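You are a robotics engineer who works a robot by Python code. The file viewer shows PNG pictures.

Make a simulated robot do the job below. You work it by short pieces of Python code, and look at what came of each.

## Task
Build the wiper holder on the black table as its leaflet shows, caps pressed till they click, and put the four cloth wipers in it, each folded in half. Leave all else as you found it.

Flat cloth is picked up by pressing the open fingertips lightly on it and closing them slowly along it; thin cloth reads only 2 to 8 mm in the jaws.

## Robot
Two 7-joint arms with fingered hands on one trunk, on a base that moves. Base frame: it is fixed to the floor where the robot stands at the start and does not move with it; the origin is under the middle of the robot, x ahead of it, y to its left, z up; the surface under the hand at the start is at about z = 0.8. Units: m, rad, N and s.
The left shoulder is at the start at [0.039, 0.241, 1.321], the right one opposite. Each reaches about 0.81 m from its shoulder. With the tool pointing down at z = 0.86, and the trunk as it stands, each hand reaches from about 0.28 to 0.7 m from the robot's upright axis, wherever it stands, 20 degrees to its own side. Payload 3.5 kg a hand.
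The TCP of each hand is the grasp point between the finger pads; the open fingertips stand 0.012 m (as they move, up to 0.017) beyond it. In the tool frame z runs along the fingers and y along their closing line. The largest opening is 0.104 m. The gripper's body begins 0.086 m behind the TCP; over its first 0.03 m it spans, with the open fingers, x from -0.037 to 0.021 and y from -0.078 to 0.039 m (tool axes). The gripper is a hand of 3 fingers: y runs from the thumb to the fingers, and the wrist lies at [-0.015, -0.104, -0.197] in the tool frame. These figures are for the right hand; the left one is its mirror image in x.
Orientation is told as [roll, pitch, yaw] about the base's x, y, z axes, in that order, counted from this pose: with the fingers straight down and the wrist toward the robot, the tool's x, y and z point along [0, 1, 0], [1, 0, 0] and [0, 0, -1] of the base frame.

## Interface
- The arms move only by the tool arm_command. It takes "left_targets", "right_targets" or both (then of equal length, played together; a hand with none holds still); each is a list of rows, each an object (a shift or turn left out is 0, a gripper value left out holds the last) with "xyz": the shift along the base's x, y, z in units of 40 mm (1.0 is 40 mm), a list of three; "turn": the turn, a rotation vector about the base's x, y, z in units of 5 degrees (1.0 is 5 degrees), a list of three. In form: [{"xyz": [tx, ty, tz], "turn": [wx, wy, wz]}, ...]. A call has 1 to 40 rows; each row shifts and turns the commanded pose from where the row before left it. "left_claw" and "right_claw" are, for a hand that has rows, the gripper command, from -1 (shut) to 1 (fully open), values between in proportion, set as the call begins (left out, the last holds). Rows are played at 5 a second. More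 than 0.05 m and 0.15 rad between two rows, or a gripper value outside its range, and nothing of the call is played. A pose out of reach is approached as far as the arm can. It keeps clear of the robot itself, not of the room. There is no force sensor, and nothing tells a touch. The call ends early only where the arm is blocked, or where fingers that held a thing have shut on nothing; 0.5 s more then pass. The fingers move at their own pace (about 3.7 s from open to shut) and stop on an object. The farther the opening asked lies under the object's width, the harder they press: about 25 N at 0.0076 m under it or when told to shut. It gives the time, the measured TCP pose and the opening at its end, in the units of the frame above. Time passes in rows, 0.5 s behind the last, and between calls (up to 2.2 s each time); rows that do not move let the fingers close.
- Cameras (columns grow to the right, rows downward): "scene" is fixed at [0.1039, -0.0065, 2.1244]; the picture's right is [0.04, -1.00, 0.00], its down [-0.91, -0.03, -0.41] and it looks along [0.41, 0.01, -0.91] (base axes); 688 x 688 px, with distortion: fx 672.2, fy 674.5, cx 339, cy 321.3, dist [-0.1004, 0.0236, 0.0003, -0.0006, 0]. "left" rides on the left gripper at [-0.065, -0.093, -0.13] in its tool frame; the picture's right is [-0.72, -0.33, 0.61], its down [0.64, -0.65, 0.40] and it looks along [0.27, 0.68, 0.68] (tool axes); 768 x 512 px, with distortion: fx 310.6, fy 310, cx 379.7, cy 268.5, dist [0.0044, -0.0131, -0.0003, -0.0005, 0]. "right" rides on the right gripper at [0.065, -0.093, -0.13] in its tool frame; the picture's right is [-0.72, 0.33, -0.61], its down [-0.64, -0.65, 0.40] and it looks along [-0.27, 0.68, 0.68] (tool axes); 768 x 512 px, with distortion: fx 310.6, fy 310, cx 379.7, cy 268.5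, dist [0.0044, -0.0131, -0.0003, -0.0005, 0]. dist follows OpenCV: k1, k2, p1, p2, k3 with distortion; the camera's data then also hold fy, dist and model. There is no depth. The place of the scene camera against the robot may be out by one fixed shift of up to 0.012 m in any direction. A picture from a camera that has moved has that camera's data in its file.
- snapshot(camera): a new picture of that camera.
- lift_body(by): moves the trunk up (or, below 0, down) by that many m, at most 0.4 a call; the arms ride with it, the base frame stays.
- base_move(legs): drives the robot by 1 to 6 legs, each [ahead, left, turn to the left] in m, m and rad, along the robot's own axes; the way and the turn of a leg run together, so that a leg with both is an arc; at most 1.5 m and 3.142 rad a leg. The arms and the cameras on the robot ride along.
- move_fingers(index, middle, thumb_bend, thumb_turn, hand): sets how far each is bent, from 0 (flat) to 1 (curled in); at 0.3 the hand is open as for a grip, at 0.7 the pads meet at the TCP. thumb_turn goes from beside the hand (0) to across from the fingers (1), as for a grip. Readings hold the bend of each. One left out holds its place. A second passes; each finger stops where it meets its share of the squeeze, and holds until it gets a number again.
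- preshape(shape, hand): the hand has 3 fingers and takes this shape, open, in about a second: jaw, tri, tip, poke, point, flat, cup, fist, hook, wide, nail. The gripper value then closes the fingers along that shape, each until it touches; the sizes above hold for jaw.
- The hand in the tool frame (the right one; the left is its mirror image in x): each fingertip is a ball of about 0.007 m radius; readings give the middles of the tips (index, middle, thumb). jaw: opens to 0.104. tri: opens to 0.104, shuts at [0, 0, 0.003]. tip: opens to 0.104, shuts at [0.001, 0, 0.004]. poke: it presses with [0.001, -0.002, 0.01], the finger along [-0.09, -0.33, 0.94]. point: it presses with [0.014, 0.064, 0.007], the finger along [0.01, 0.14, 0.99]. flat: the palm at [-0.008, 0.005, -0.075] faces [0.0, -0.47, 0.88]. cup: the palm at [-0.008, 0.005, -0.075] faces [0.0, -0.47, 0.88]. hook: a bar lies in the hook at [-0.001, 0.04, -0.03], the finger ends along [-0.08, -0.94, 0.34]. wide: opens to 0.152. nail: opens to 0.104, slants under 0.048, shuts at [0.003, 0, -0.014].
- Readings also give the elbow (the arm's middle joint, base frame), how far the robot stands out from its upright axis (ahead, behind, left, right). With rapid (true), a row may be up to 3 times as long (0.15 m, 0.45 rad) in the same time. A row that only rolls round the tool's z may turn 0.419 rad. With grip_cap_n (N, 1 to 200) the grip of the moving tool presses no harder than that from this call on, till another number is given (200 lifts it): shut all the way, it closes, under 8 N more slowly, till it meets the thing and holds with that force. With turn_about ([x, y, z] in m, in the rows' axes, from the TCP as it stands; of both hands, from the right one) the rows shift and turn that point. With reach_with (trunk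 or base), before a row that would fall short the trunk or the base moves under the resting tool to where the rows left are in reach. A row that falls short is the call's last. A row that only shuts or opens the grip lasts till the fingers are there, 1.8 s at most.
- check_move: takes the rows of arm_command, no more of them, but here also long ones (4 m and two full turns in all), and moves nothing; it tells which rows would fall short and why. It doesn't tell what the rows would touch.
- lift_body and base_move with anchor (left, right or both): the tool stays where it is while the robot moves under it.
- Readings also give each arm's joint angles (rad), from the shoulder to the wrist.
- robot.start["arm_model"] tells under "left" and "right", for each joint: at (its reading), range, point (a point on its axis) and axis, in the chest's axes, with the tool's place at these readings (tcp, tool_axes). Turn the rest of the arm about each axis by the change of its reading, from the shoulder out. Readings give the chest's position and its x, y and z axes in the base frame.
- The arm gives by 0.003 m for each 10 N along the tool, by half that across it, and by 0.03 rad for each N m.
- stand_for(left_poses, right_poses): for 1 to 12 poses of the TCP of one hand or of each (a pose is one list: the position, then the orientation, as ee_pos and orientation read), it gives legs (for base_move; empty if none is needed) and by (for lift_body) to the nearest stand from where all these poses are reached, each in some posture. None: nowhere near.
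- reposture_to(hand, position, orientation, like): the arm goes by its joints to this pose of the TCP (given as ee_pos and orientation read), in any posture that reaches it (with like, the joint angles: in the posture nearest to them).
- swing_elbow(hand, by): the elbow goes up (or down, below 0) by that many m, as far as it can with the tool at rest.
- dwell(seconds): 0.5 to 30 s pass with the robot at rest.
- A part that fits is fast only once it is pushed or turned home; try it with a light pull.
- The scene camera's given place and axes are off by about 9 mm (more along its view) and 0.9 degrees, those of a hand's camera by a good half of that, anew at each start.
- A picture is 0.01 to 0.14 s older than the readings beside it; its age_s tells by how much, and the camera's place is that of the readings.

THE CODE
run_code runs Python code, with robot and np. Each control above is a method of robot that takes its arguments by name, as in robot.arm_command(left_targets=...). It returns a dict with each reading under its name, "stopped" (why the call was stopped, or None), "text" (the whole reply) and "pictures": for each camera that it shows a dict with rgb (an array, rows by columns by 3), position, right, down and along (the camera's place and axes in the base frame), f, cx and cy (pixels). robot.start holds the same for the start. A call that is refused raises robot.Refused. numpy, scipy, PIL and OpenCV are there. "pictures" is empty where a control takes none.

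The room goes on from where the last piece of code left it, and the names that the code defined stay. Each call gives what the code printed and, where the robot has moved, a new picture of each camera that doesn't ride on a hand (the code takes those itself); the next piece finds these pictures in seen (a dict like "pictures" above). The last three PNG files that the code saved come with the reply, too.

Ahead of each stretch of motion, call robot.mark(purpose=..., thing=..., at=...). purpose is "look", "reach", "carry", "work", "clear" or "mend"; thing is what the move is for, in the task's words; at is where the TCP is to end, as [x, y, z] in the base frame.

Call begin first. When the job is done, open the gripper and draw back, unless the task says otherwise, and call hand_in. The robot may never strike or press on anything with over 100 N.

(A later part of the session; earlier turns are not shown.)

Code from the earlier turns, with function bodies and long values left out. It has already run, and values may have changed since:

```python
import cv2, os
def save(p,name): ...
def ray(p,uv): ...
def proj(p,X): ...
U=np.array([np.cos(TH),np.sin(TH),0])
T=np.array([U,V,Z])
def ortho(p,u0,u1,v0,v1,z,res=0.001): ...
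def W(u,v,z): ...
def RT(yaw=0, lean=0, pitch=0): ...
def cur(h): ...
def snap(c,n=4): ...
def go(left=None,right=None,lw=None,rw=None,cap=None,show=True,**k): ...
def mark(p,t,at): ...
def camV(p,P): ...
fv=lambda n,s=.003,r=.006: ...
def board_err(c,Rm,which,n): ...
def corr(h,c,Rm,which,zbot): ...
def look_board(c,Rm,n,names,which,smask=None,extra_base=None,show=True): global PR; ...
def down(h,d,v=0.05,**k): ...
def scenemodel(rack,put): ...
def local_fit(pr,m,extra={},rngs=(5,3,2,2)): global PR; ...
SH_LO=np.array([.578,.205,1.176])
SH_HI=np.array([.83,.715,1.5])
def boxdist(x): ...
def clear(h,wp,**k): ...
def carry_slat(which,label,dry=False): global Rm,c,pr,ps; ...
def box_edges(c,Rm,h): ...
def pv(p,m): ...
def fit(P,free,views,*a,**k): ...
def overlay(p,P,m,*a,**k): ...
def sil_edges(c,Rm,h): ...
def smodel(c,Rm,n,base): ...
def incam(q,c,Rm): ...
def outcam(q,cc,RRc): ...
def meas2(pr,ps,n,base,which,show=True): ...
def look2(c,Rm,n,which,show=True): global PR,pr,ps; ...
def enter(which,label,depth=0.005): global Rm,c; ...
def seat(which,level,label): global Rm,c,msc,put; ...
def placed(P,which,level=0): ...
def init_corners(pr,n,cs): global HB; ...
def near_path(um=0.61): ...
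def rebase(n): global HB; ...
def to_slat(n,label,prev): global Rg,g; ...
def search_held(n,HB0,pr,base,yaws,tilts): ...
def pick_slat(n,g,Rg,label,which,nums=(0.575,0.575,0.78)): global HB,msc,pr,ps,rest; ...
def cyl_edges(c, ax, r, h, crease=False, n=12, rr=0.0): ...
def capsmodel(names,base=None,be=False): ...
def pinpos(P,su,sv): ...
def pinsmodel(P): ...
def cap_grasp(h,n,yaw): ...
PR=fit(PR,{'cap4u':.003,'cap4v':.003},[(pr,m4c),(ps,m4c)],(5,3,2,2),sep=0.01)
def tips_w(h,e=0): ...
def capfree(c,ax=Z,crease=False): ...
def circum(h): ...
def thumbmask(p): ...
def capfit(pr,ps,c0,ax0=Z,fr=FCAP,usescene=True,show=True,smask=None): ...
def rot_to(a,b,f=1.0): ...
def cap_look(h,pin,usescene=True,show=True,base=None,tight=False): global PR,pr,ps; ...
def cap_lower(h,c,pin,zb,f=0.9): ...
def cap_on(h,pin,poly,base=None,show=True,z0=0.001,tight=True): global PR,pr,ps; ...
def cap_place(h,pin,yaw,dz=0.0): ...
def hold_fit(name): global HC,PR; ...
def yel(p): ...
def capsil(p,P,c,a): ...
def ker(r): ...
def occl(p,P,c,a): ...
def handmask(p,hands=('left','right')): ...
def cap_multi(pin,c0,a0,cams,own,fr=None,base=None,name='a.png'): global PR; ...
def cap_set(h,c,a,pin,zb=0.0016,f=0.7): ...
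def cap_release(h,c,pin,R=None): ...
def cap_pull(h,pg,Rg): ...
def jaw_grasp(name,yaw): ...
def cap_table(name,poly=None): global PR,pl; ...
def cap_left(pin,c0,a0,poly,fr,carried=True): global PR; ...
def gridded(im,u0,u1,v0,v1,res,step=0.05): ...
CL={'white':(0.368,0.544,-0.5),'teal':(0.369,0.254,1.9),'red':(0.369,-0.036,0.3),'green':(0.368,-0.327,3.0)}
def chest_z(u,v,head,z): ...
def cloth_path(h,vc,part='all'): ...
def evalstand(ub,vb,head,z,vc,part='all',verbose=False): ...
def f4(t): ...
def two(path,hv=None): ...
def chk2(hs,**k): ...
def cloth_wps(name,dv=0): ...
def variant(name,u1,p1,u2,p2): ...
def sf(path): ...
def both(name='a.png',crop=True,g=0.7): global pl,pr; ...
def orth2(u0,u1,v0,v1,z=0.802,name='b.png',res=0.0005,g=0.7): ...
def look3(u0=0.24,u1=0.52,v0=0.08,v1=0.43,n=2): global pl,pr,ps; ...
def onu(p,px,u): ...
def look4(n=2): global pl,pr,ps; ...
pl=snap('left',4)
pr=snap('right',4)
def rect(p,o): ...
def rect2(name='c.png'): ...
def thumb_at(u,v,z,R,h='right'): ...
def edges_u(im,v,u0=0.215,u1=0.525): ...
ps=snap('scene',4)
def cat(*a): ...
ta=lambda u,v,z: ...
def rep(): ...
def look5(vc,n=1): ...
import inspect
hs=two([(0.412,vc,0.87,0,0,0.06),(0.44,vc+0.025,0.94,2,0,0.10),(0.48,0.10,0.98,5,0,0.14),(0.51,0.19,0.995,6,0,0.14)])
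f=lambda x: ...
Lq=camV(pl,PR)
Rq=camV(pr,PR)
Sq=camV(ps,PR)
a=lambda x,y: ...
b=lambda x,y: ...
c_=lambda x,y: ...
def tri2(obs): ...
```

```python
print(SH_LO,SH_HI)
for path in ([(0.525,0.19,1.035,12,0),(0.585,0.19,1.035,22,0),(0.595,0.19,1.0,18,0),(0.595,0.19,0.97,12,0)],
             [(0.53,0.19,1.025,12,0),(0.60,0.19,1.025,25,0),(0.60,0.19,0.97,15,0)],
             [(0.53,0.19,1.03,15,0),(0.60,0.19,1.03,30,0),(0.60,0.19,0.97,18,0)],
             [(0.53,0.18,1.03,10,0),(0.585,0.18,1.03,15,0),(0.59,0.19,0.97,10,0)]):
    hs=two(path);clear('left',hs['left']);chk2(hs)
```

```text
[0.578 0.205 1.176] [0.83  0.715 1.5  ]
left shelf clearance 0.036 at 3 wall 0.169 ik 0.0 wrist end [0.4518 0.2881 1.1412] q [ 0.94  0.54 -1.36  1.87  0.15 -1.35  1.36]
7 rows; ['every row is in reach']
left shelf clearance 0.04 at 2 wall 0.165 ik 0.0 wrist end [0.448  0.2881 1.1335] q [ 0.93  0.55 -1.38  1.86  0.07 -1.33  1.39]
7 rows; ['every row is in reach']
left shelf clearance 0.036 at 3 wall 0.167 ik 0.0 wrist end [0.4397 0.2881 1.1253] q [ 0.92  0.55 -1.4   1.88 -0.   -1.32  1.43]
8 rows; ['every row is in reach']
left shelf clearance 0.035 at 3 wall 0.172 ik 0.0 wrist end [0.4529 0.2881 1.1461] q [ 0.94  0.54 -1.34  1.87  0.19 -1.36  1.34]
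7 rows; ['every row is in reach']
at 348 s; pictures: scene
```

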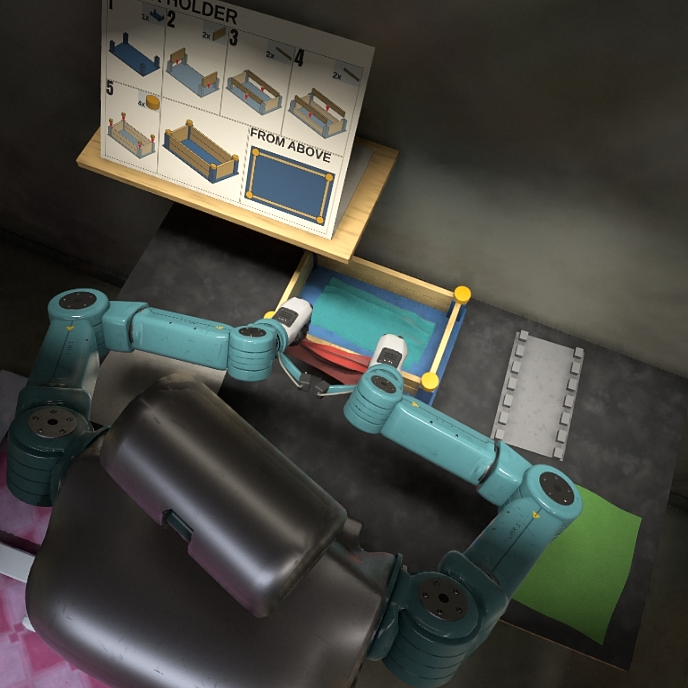

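```python
HV=0.0855; vq=0.182
hs=two([(0.523,vq,1.036,12,0,0.12),(0.60,vq,1.034,22,0,0.12),(0.602,vq,0.965,13,0,0.10),(0.592,vq,0.938,10,0,0.05)])
clear('left',hs['left']);chk2(hs)
mark('carry','red cloth wiper',hs['right'][-1][0])
r=go(**hs)
look4(1)
```

```text
left shelf clearance 0.027 at 4 wall 0.164 ik 0.0001 wrist end [0.4549 0.2826 1.1141] q [ 0.91  0.51 -1.38  1.78  0.13 -1.29  1.38]
14 rows; ['every row is in reach']
left t 350.9 n 14 uvz [0.5919 0.2672 0.9374] err mm [-0.1 -0.3 -0.6] rot err deg [ 0.17 -0.03 -0.  ] w 0.0 el [0.34 0.54 1.14] q [ 0.9   0.51 -1.38  1.78  0.13 -1.3   1.37]
right t 350.9 n 14 uvz [0.5917 0.0969 0.9376] err mm [-0.3  0.4 -0.4] rot err deg [-0.11  0.09  0.01] w 0.0 el [ 0.34 -0.17  1.14] q [ 0.92  0.46 -1.4   1.75  0.13 -1.31  1.38]
left 0.0 [[-0.0044, 0.0012, 0.0035], [0.0098, -0.0002, 0.0041], [0.0017, -0.0101, 0.0042]]
right 0.0 [[0.0091, 0.0023, 0.0037], [-0.0114, 0.0074, 0.0039], [-0.002, -0.0017, 0.0011]]
at 351 s; pictures: scene, b.png, a.png
```

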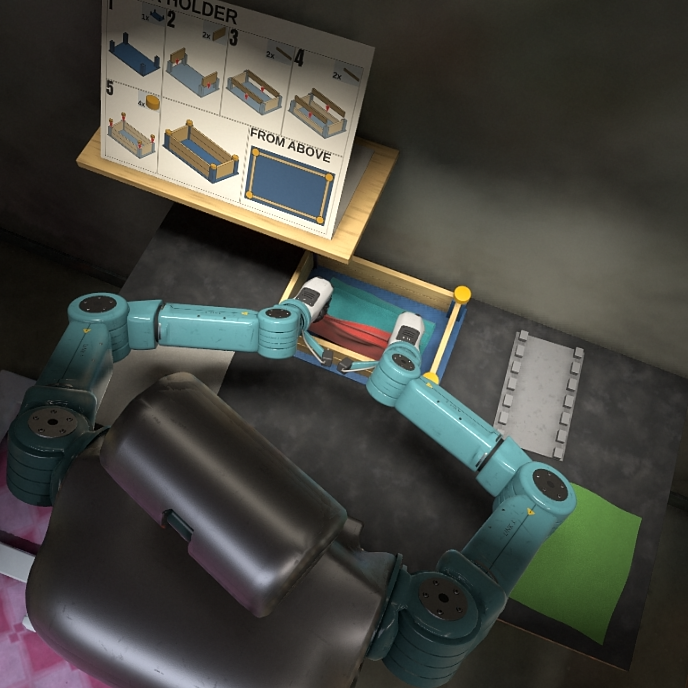

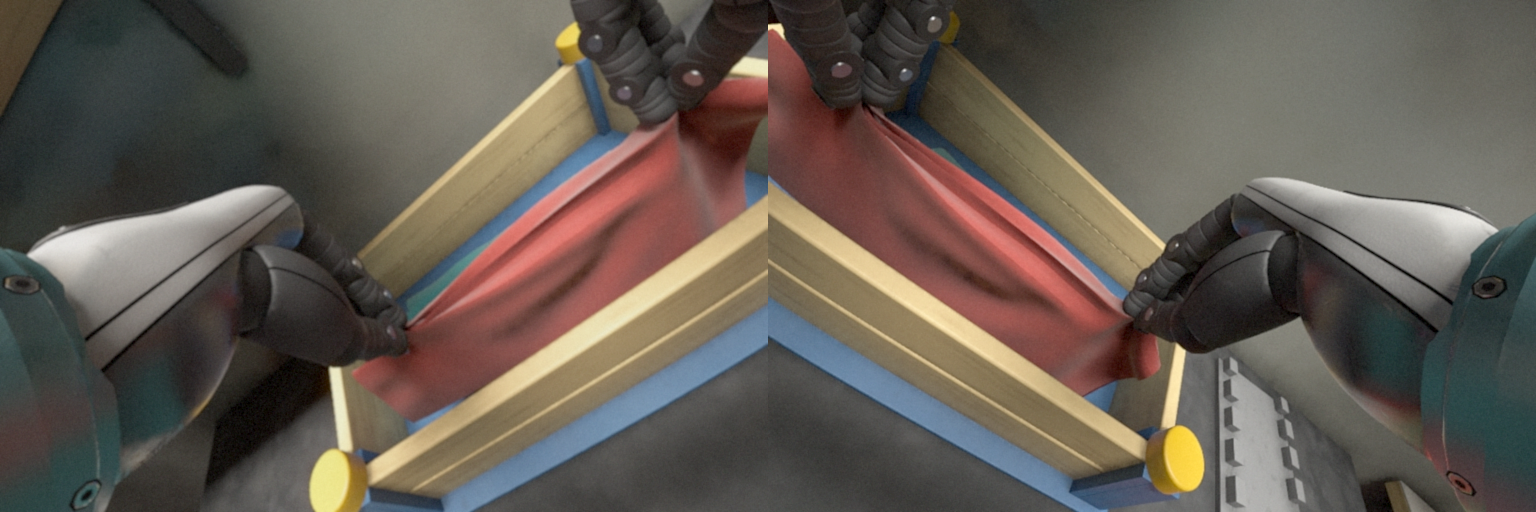

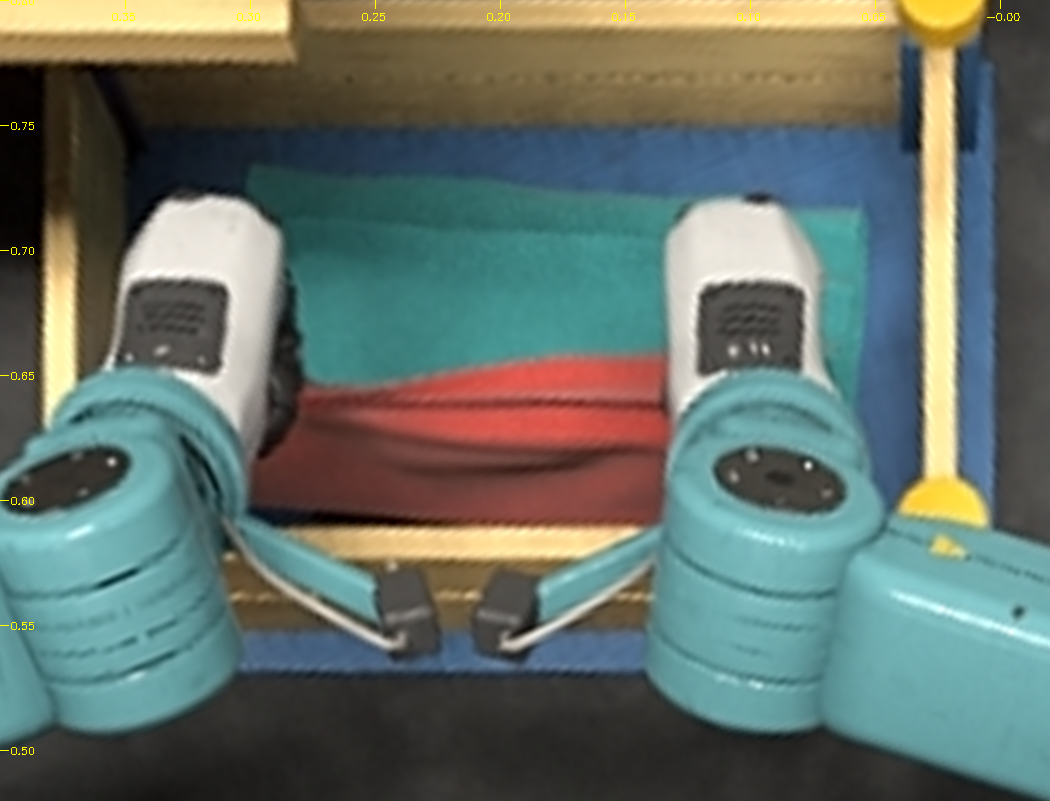

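```python
pathL=[(0.588,vq,0.924,9,0,0.05),(0.595,vq,0.907,9,0,0.06),(0.617,vq,0.889,9,0,0.08),(0.653,vq,0.864,11,0,0.08),(0.678,vq,0.848,14,0,0.07),(0.692,vq,0.837,15,0,0.05)]
pathR=[(0.588,vq,0.924,9,0,0.05),(0.595,vq,0.907,9,0,0.06),(0.617,vq,0.889,9,0,0.08),(0.655,vq,0.864,11,0,0.08),(0.683,vq,0.848,14,0,0.07),(0.699,vq,0.837,15,0,0.05)]
hs={'left':two(pathL)['left'],'right':two(pathR)['right']}
clear('left',hs['left']);chk2(hs)
mark('work','red cloth wiper',hs['right'][-1][0])
r=go(**hs)
look4(1)
```

```text
left shelf clearance 0.081 at 0 wall 0.073 ik 0.0001 wrist end [0.54   0.2826 1.0005] q [ 0.88  0.22 -1.4   0.98 -0.06 -0.76  1.45]
14 rows; ['every row is in reach']
left t 354.7 n 14 uvz [0.6916 0.2669 0.8368] err mm [-0.4 -0.6 -0.2] rot err deg [-0.    0.1   0.03] w 0.0 el [0.35 0.45 1.12] q [ 0.88  0.22 -1.39  0.98 -0.06 -0.76  1.44]
right t 354.7 n 14 uvz [0.6989 0.097  0.837 ] err mm [-0.1  0.5 -0. ] rot err deg [-0.22  0.22  0.08] w 0.0 el [ 0.36 -0.08  1.13] q [ 0.91  0.14 -1.42  0.87 -0.04 -0.72  1.44]
left 0.0 [[-0.0044, 0.0012, 0.0035], [0.0098, -0.0002, 0.0041], [0.0017, -0.0101, 0.0042]]
right 0.0 [[0.0091, 0.0023, 0.0037], [-0.0114, 0.0074, 0.0039], [-0.002, -0.0017, 0.0011]]
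at 355 s; pictures: scene, b.png, a.png
```

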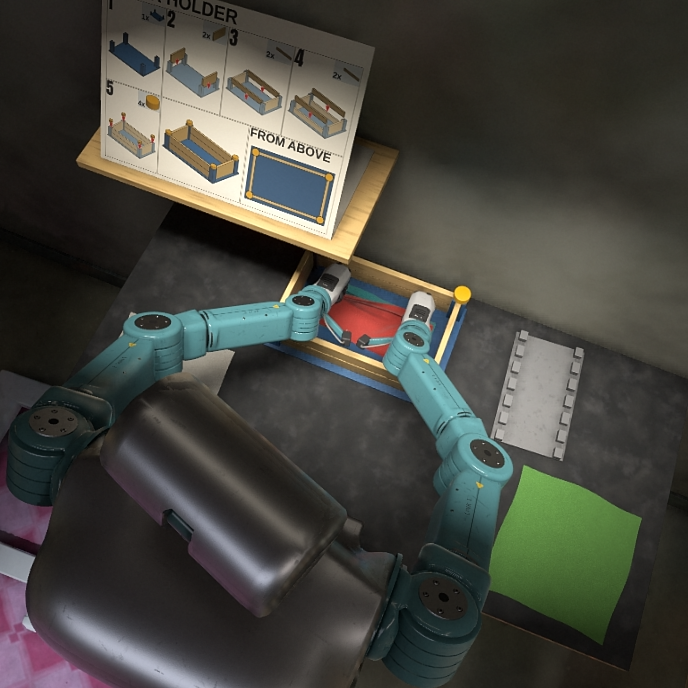

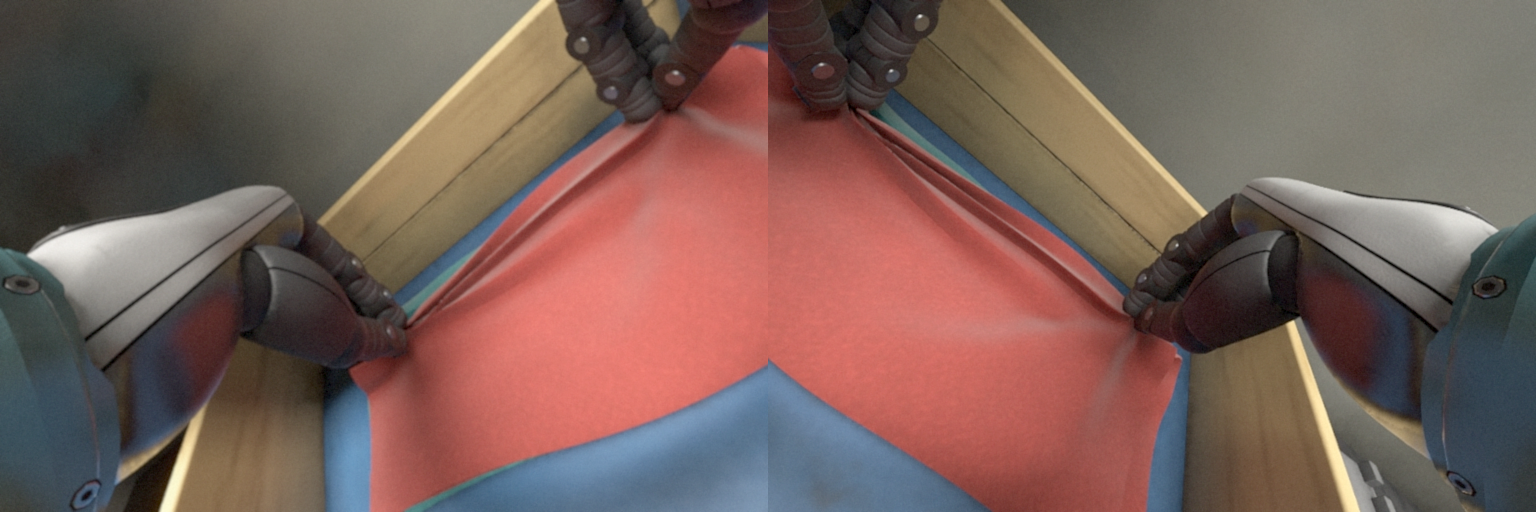

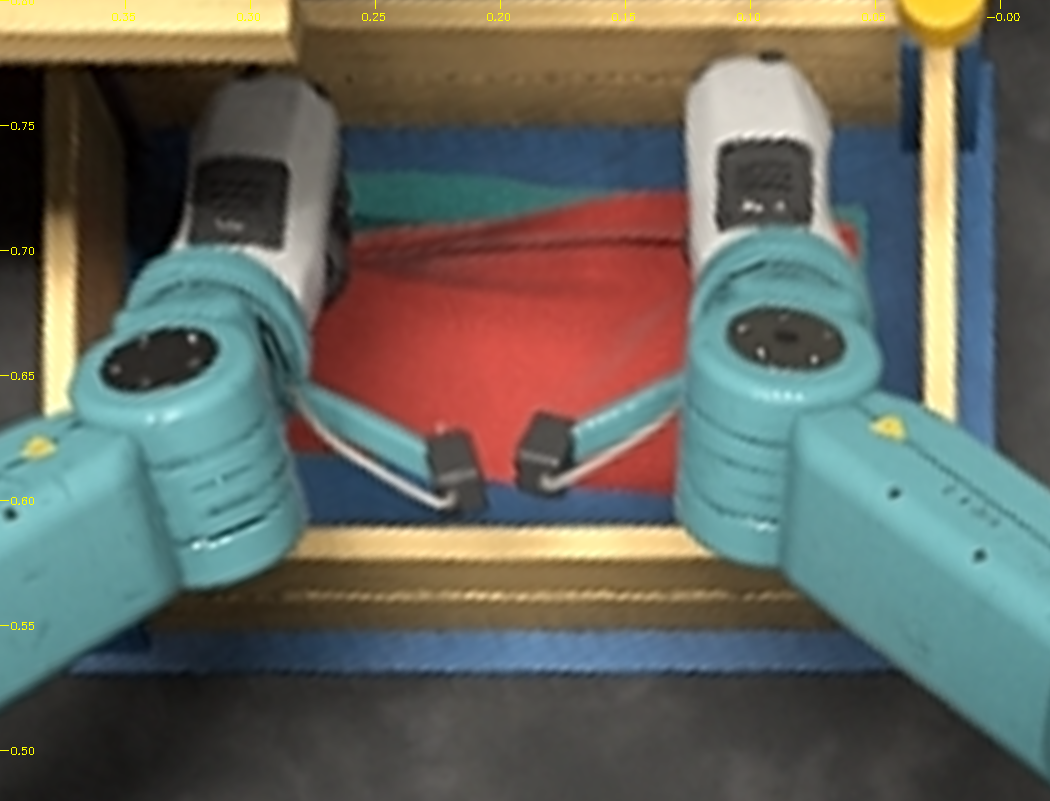

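```python
pl=snap('left',3);pr=snap('right',3)
f=lambda x:(255*(x/255.)**0.6).astype(np.uint8)
A=cv2.resize(f(pl['rgb'][300:512,300:560]),None,fx=3,fy=3,interpolation=cv2.INTER_CUBIC)
B=cv2.resize(f(pr['rgb'][300:512,200:460]),None,fx=3,fy=3,interpolation=cv2.INTER_CUBIC)
save(np.hstack([A,B]),'a.png')
orth2(0.55,0.76,0.02,0.36,0.814,'b.png')
```

```text
at 355 s; pictures: a.png, b.png
```

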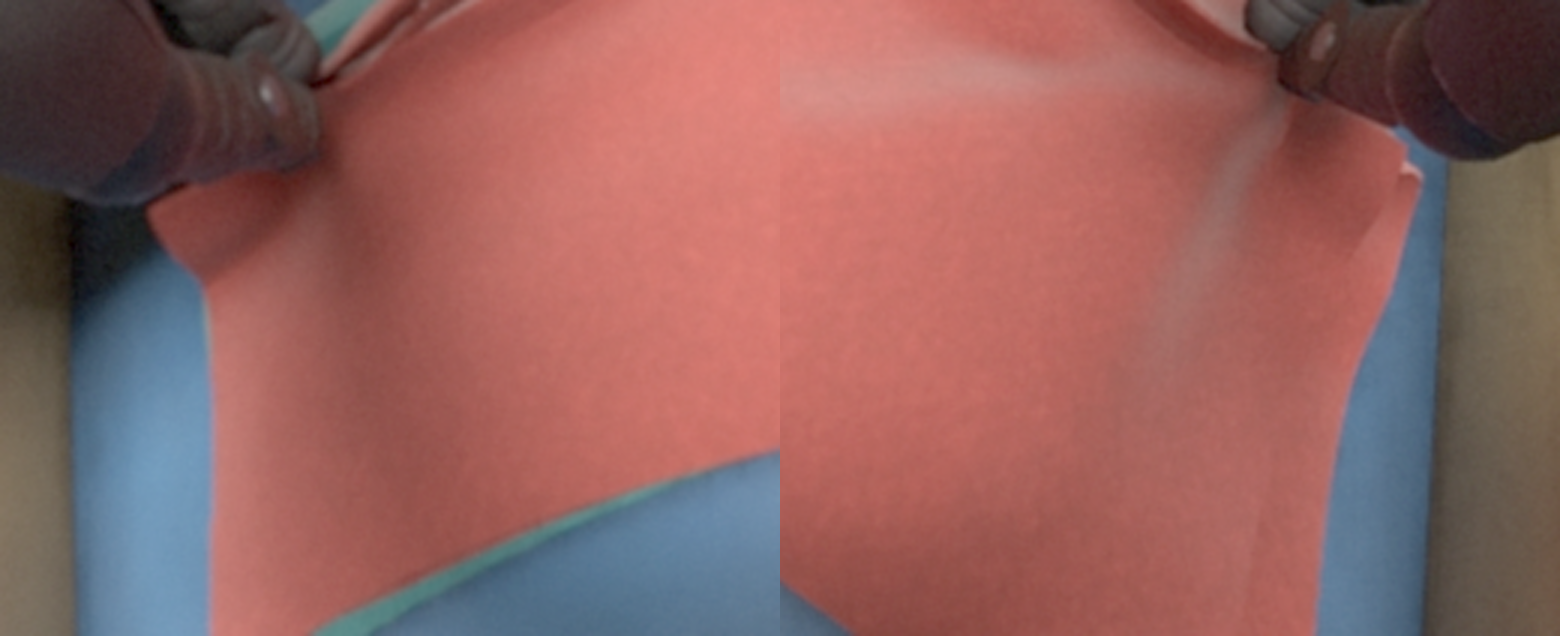

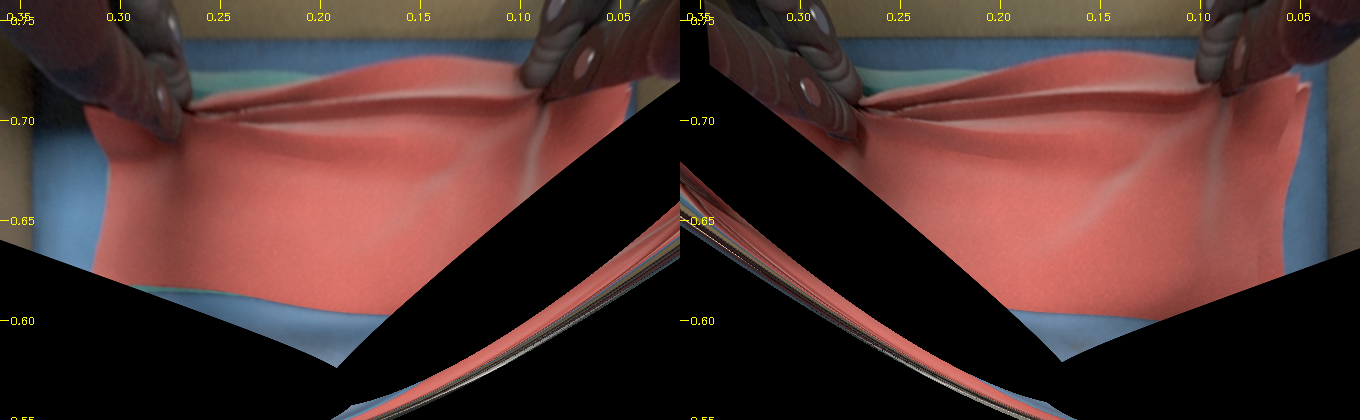

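```python
hs={'left':two([(0.690,vq,0.87,15,0,0.06),(0.66,vq,0.93,14,0,0.1)])['left'],'right':two([(0.696,vq,0.87,15,0,0.06),(0.66,vq,0.93,14,0,0.1)])['right']}
mark('clear','red cloth wiper',hs['right'][-1][0])
r=go(**hs,lw=0.028,rw=0.028,pre=3,cap=25)
look4(1);orth2(0.55,0.76,0.02,0.36,0.816,'c.png')
```

```text
left t 358.3 n 12 uvz [0.6595 0.2674 0.93  ] err mm [-0.5 -0.1  0. ] rot err deg [0.11 0.08 0.05] w 0.029 el [0.36 0.51 1.15] q [ 0.95  0.42 -1.36  1.5   0.1  -1.1   1.34]
right t 358.3 n 12 uvz [0.66   0.0966 0.9303] err mm [0.  0.1 0.3] rot err deg [ 0.11 -0.32  0.05] w 0.0294 el [ 0.36 -0.15  1.15] q [ 0.96  0.37 -1.38  1.46  0.09 -1.1   1.35]
left 0.029 [[-0.0059, 0.0209, 0.0033], [0.0108, 0.0203, 0.004], [0.0, -0.0222, 0.0031]]
right 0.0294 [[0.0051, 0.0211, 0.0038], [-0.011, 0.0215, 0.0045], [0.0001, -0.0234, 0.0031]]
at 358 s; pictures: scene, b.png, a.png, c.png
```

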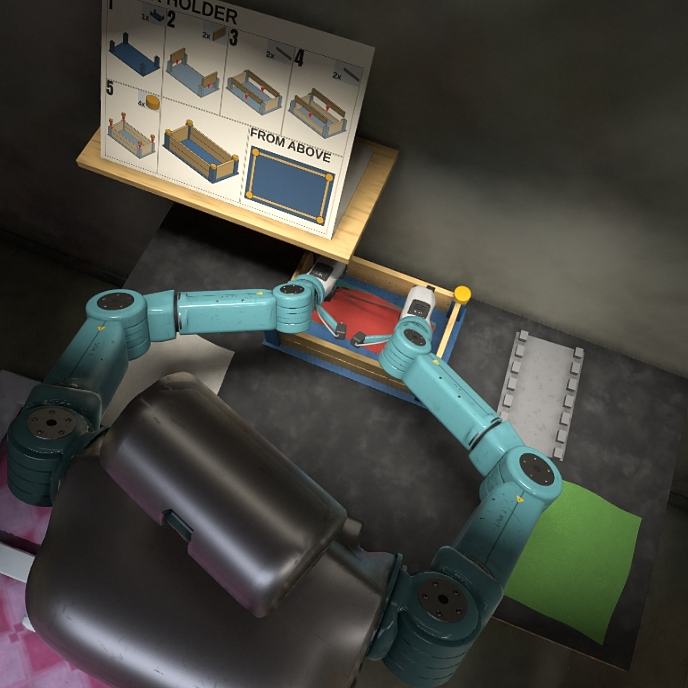

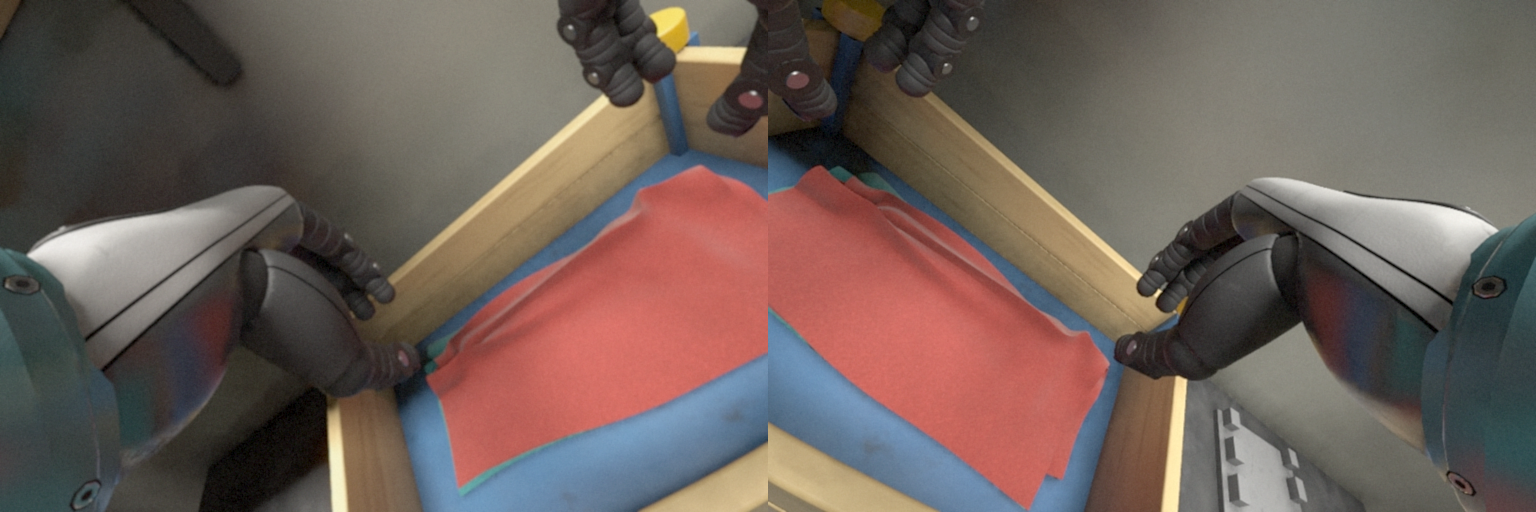

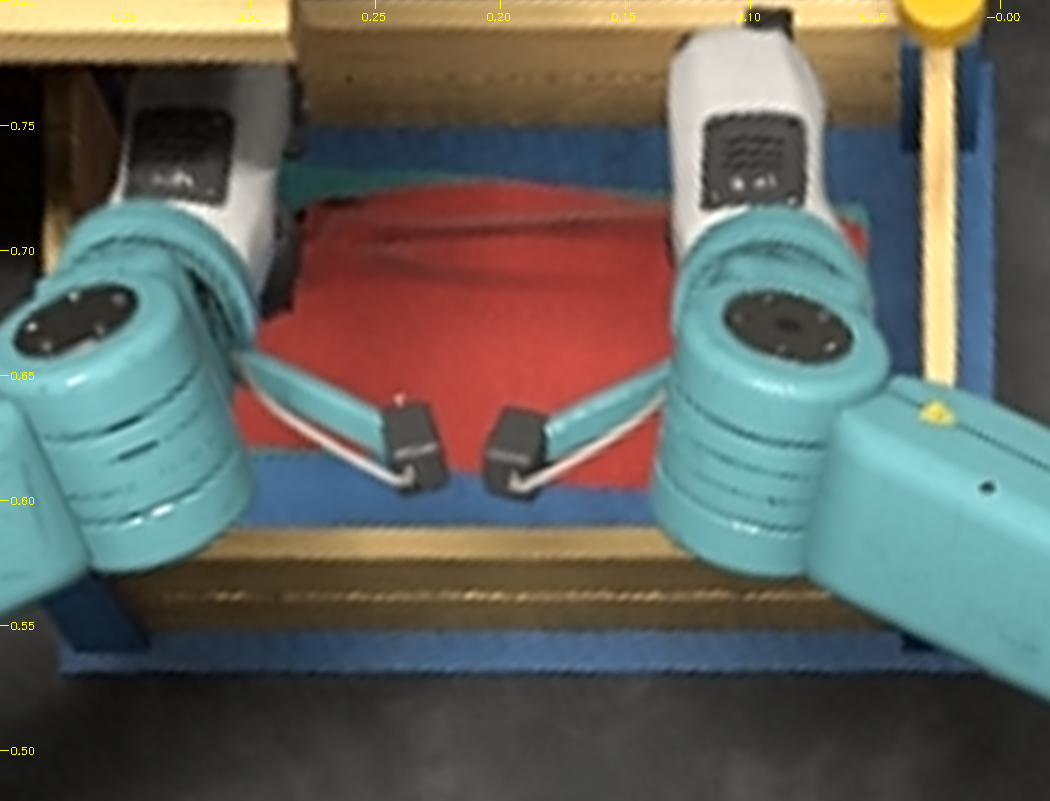

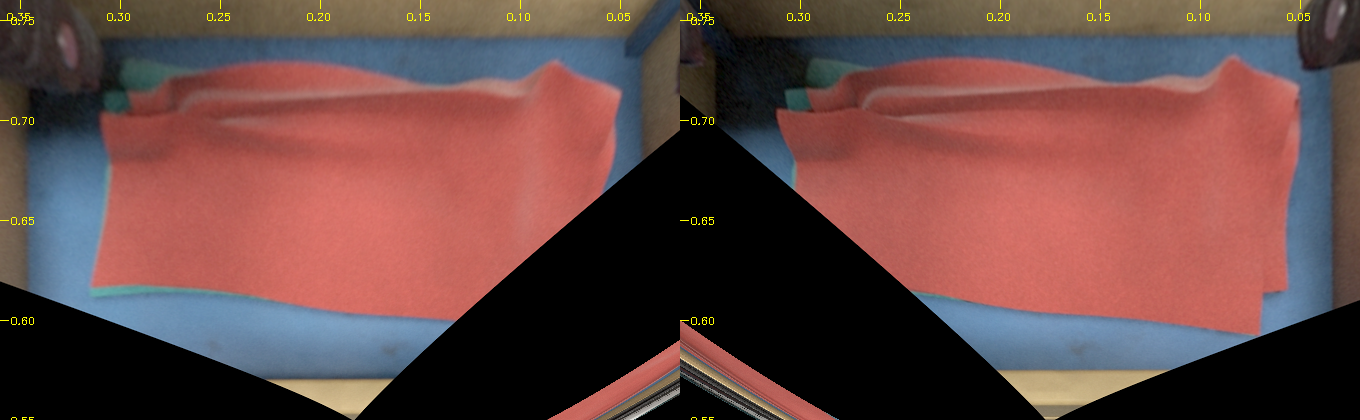

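```python
pl=snap('left',4);pr=snap('right',4)
g=ortho(camV(pl,PR),0.59,0.74,0.18,0.34,0.816,0.0002).astype(float)
y=g[...,0];m=(g[...,0]>g[...,1]*1.4)
lo,hi=np.percentile(y[m],[2,99])
hp=y-cv2.GaussianBlur(y,(0,0),25);hp=cv2.GaussianBlur(hp,(0,0),2.5)
save(np.hstack([np.clip(g*1.2,0,255),np.repeat(np.clip(128+hp*18,0,255)[...,None],3,2)]).astype(np.uint8),'a.png')
print(CL)
print([l for l in r['text'].split('\n') if 'robot x' in l or 'stands' in l])
```

```text
{'white': (0.3684, 0.544, -0.6), 'teal': (0.369, 0.254, 1.9), 'red': (0.369, -0.036, 0.4), 'green': (0.3695, -0.328, 3.4)}
['robot x, y, heading: [0.1376, 0.1368, -0.348]', 'stands out: [0.62, 0.24, 0.4, 0.39]']
at 358 s; pictures: a.png
```

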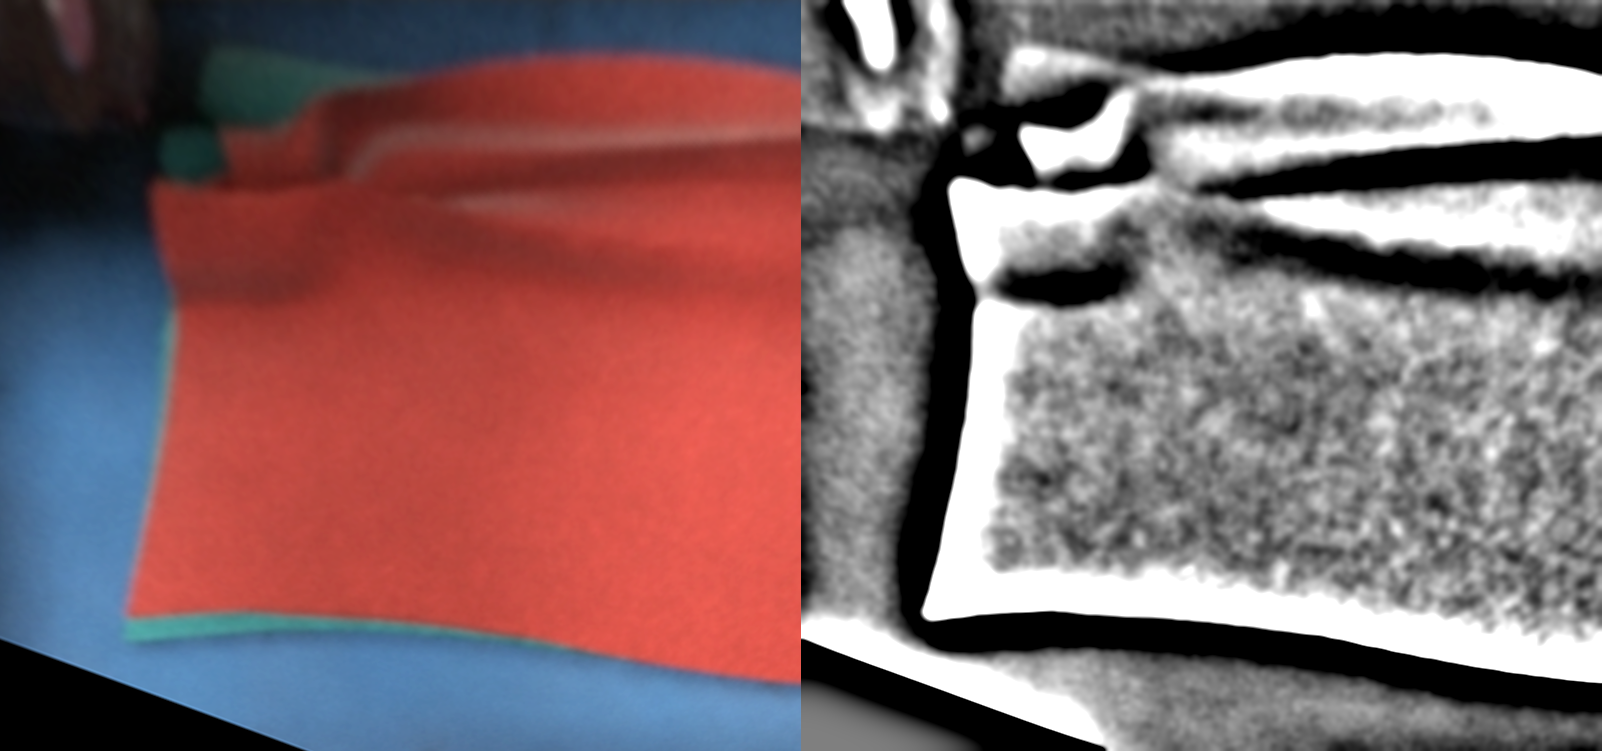

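```python
ps=snap('scene',3)
save(gridded(ortho(camV(ps,PR),0.18,0.56,-0.54,-0.12,0.802,0.0005),0.18,0.56,-0.54,-0.12,0.0005),'a.png')
HV=0.088
uc,vc,rot=CL['green']
print(sf([(uc-0.012,vc,0.81,0,rot),(uc+0.015,vc,0.87,0,rot),(0.43,vc+0.04,0.94,2,0)]))
dv=0.174-(-0.125)
hs=two([(0.60,0.182,0.96,10,0),(0.48,0.09,0.95,4,0),(uc-0.005,vc+dv,0.865,0,rot)])
chk2(hs);clear('left',hs['left'])
chk2(cat(hs,two([(uc-0.012,vc+dv,0.809,0,rot)])))
```

```text
{'legs': [[0.0, -0.3, 0.0]], 'by': 0.0}
14 rows; ['every row is in reach']
left shelf clearance 0.047 at 0 wall 0.114 ik 0.0 wrist end [0.2663 0.0801 1.0622] q [ 0.63 -0.09 -1.65  1.59 -0.06 -1.66  1.6 ]
15 rows; ['every row is in reach']
at 358 s; pictures: scene, a.png
```

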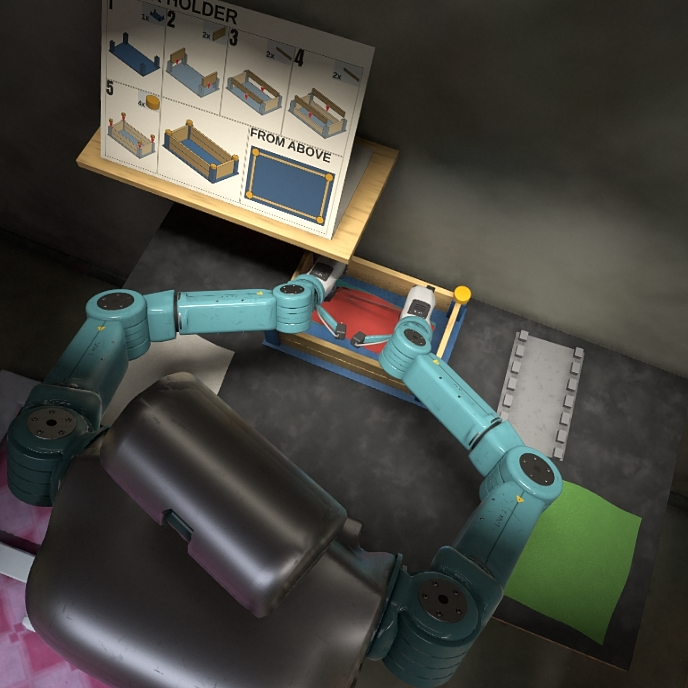

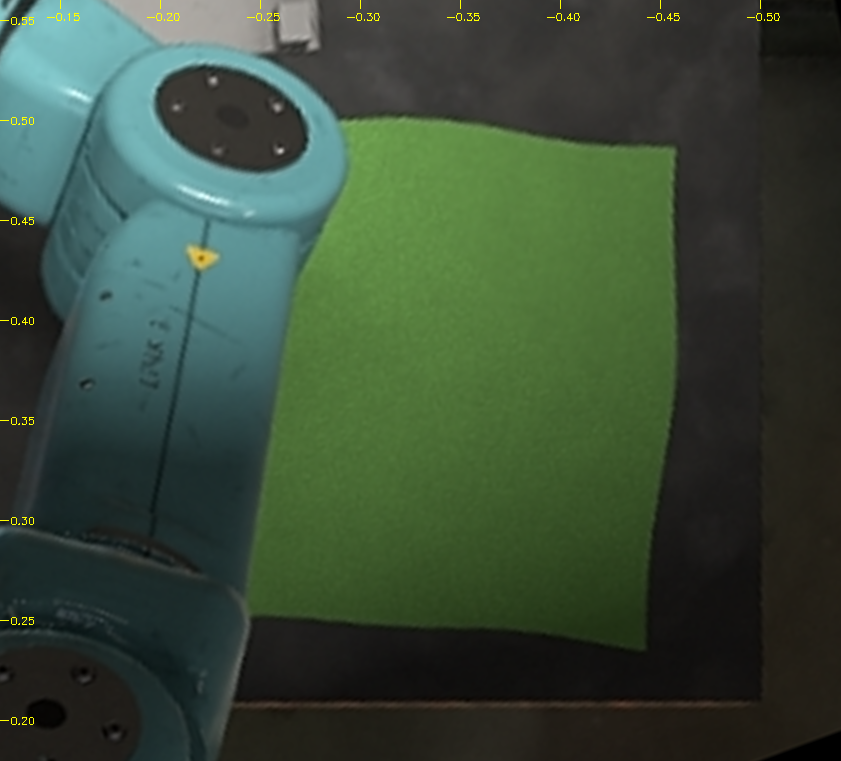

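```python
hs=two([(0.59,0.175,0.955,10,0),(0.48,0.085,0.945,4,1),(uc-0.006,vc+dv,0.865,0,rot)])
mark('reach','green cloth wiper',hs['right'][-1][0])
r=go(**hs,lw=0.044,rw=0.044,v=0.22)
pl=snap('left',2);pr=snap('right',2);ps=snap('scene',3)
f=lambda x:(255*(x/255.)**0.55).astype(np.uint8)
save(f(np.hstack([pl['rgb'],pr['rgb']])),'b.png')
save(gridded(ortho(camV(ps,PR),0.48,0.80,-0.02,0.40,0.812,0.0004),0.48,0.80,-0.02,0.40,0.0004),'a.png')
save(cv2.resize(f(ps['rgb']),None,fx=1.5,fy=1.5),'c.png')
```

```text
left t 361.2 n 12 uvz [0.3684 0.0587 0.8645] err mm [-0.3 -0.1 -0.5] rot err deg [ 0.11 -0.12  0.16] w 0.0436 el [0.28 0.36 1.06] q [ 0.59 -0.09 -1.62  1.59 -0.11 -1.66  1.56]
right t 361.2 n 12 uvz [ 0.3578 -0.1169  0.8651] err mm [-0.5 -0.1  0.1] rot err deg [-0.13 -0.28  0.28] w 0.0436 el [ 0.17 -0.34  1.22] q [ 0.46  1.27 -1.52  2.28 -0.22 -1.04  1.71]
at 361 s; pictures: scene, b.png, a.png, c.png
```

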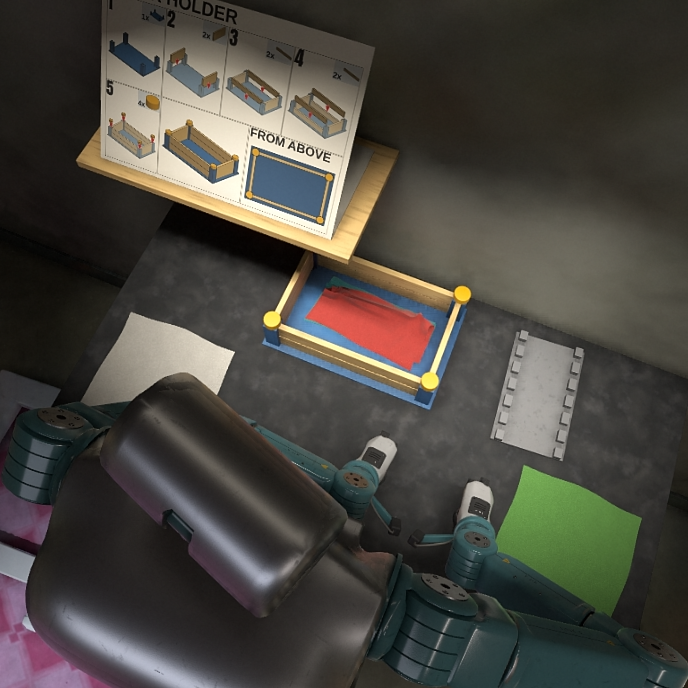

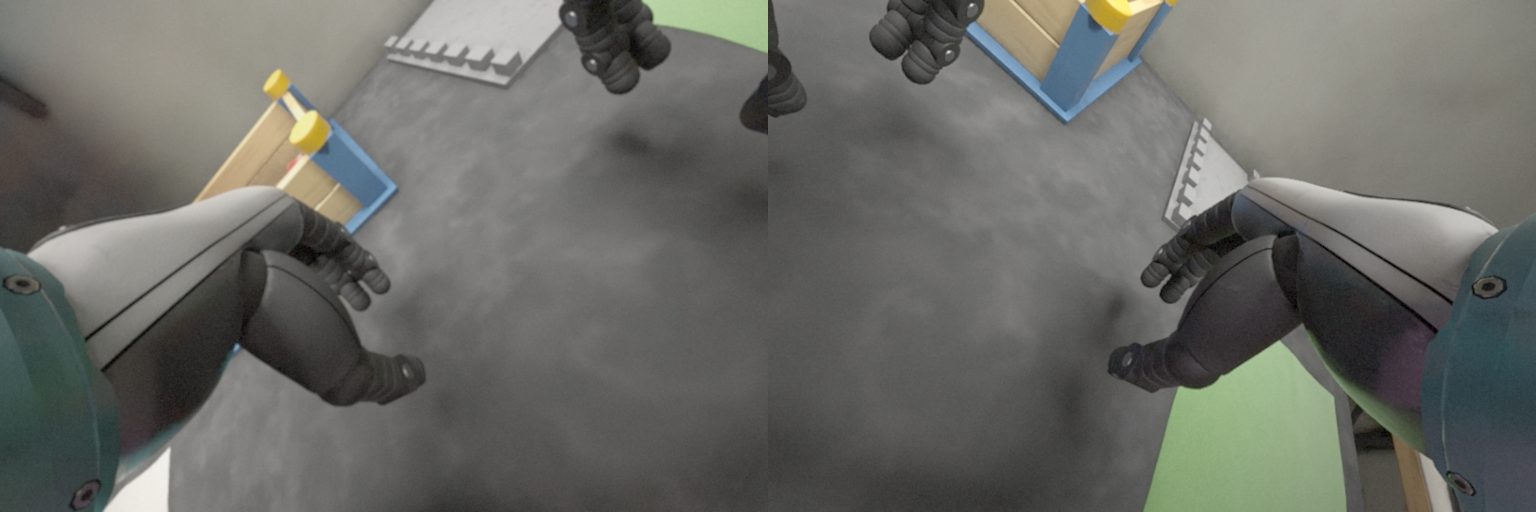

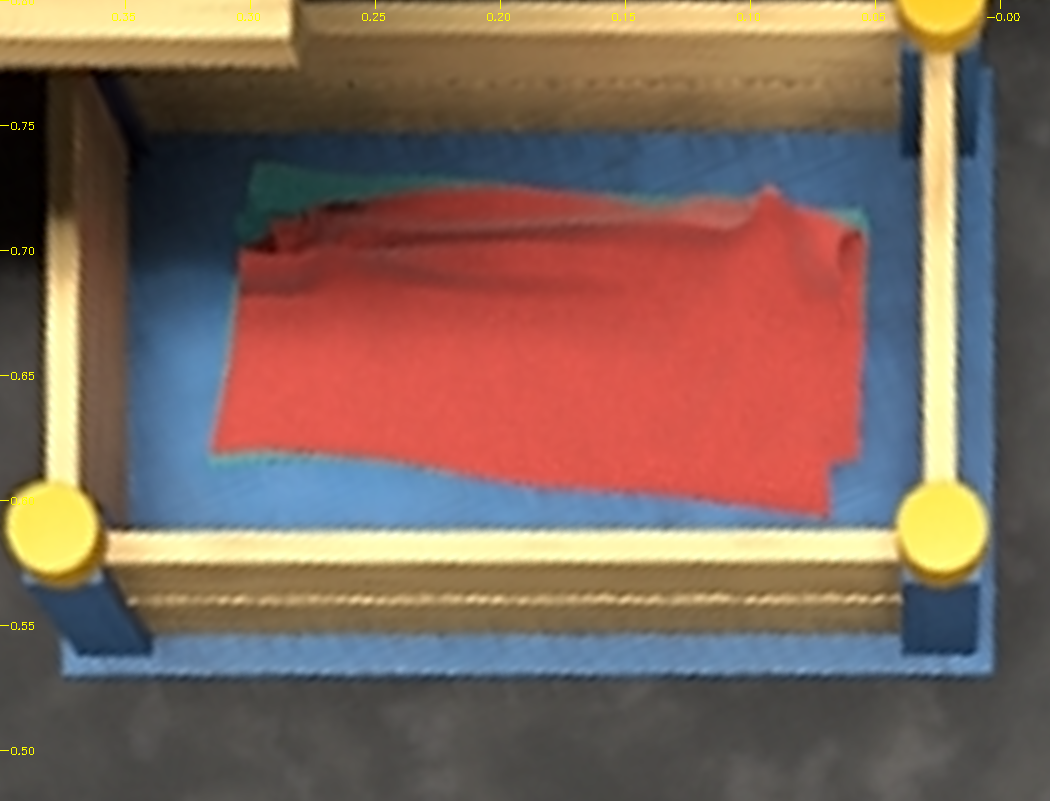

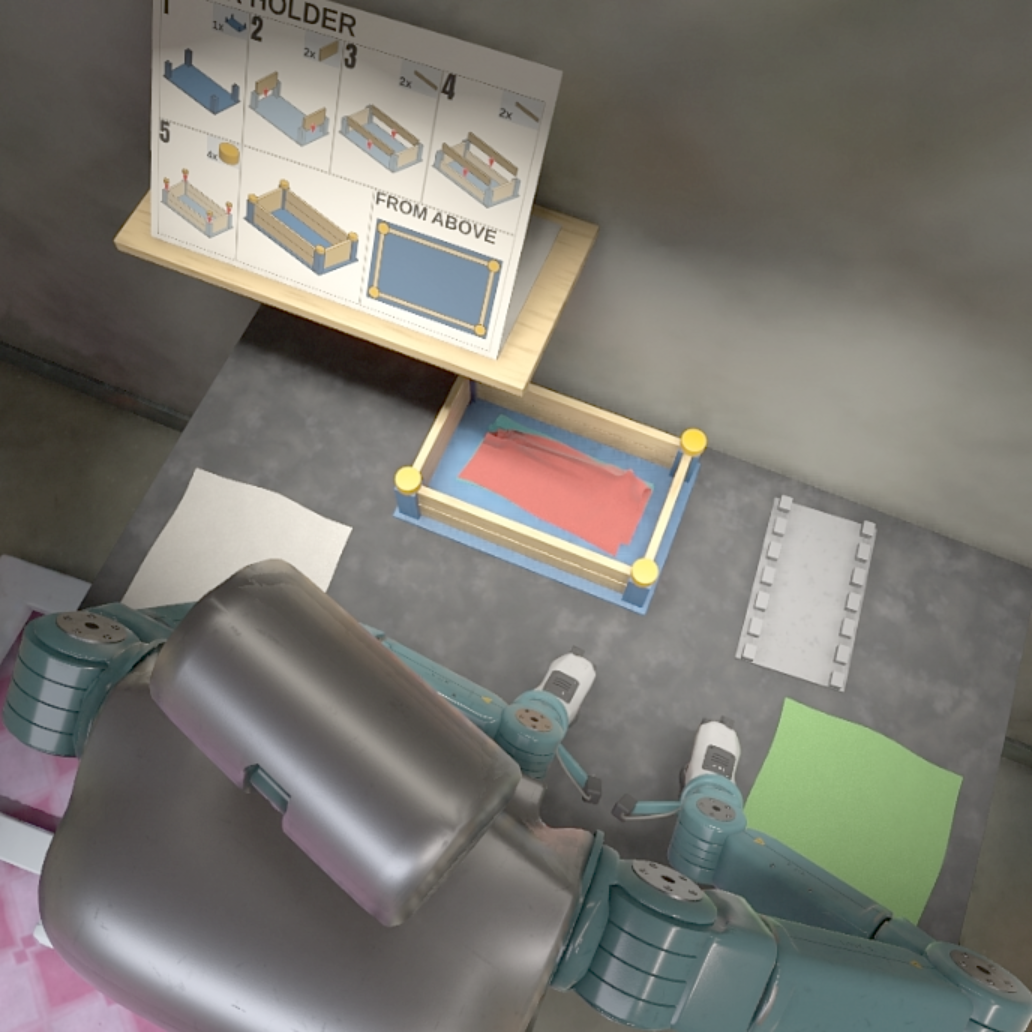

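```python
Rq=camV(pr,PR)
def show_ray(q,px,lab):
    d=T@ray(q,px);o=T@q['position'];print(lab,'o',np.round(o,3),'d',np.round(d,3),[np.round(o+d*(v_-o[1])/d[1],2).tolist() for v_ in(-0.55,-0.7,-1.0,-1.5)], 'floor',np.round(o-d*o[2]/d[2],2))
for px in((626,440),(640,508),(660,470),(680,505),(600,450)):show_ray(Rq,px,px)
# the earlier view, rebuilt from the tool pose
p0,R0_=cur('right');p1=W(0.5096,0.1068,0.9948);R1=RT(0,0,6);dR=R1@R0_.T
Q=dict(Rq);Q['position']=p1+dR@(Rq['position']-p0)
for k in('right','down','along'):Q[k]=dR@Rq[k]
Q.pop('_R',None)
for px in((587,443),(600,508),(598,442),(650,505)):show_ray(Q,px,px)
save(cv2.resize(f(pr['rgb'][330:512,520:768]),None,fx=4,fy=4,interpolation=cv2.INTER_CUBIC),'a.png')
```

```text
(626, 440) o [ 0.259 -0.048  0.995] d [ 0.368 -0.883 -0.293] [[0.47, -0.55, 0.83], [0.53, -0.7, 0.78], [0.66, -1.0, 0.68], [0.86, -1.5, 0.51]] floor [ 1.51 -3.04 -0.  ]
(640, 508) o [ 0.259 -0.048  0.995] d [ 0.242 -0.921 -0.306] [[0.39, -0.55, 0.83], [0.43, -0.7, 0.78], [0.51, -1.0, 0.68], [0.64, -1.5, 0.51]] floor [ 1.05 -3.04  0.  ]
(660, 470) o [ 0.259 -0.048  0.995] d [ 0.315 -0.915 -0.251] [[0.43, -0.55, 0.86], [0.48, -0.7, 0.82], [0.59, -1.0, 0.73], [0.76, -1.5, 0.6]] floor [ 1.51 -3.68  0.  ]
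(680, 505) o [ 0.259 -0.048  0.995] d [ 0.256 -0.937 -0.237] [[0.4, -0.55, 0.87], [0.44, -0.7, 0.83], [0.52, -1.0, 0.75], [0.65, -1.5, 0.63]] floor [ 1.33 -3.99  0.  ]
(600, 450) o [ 0.259 -0.048  0.995] d [ 0.343 -0.872 -0.349] [[0.46, -0.55, 0.79], [0.52, -0.7, 0.73], [0.63, -1.0, 0.61], [0.83, -1.5, 0.41]] floor [ 1.24 -2.54  0.  ]
(587, 443) o [0.395 0.17  1.114] d [ 0.436 -0.837 -0.33 ] [[0.77, -0.55, 0.83], [0.85, -0.7, 0.77], [1.0, -1.0, 0.65], [1.26, -1.5, 0.46]] floor [ 1.87 -2.66  0.  ]
(600, 508) o [0.395 0.17  1.114] d [ 0.316 -0.882 -0.35 ] [[0.65, -0.55, 0.83], [0.71, -0.7, 0.77], [0.81, -1.0, 0.65], [0.99, -1.5, 0.45]] floor [ 1.4  -2.64  0.  ]
(598, 442) o [0.395 0.17  1.114] d [ 0.439 -0.845 -0.307] [[0.77, -0.55, 0.85], [0.85, -0.7, 0.8], [1.0, -1.0, 0.69], [1.26, -1.5, 0.51]] floor [ 1.98 -2.89  0.  ]
(650, 505) o [0.395 0.17  1.114] d [ 0.327 -0.909 -0.258] [[0.65, -0.55, 0.91], [0.71, -0.7, 0.87], [0.82, -1.0, 0.78], [1.0, -1.5, 0.64]] floor [ 1.81 -3.76  0.  ]
at 361 s; pictures: a.png
```

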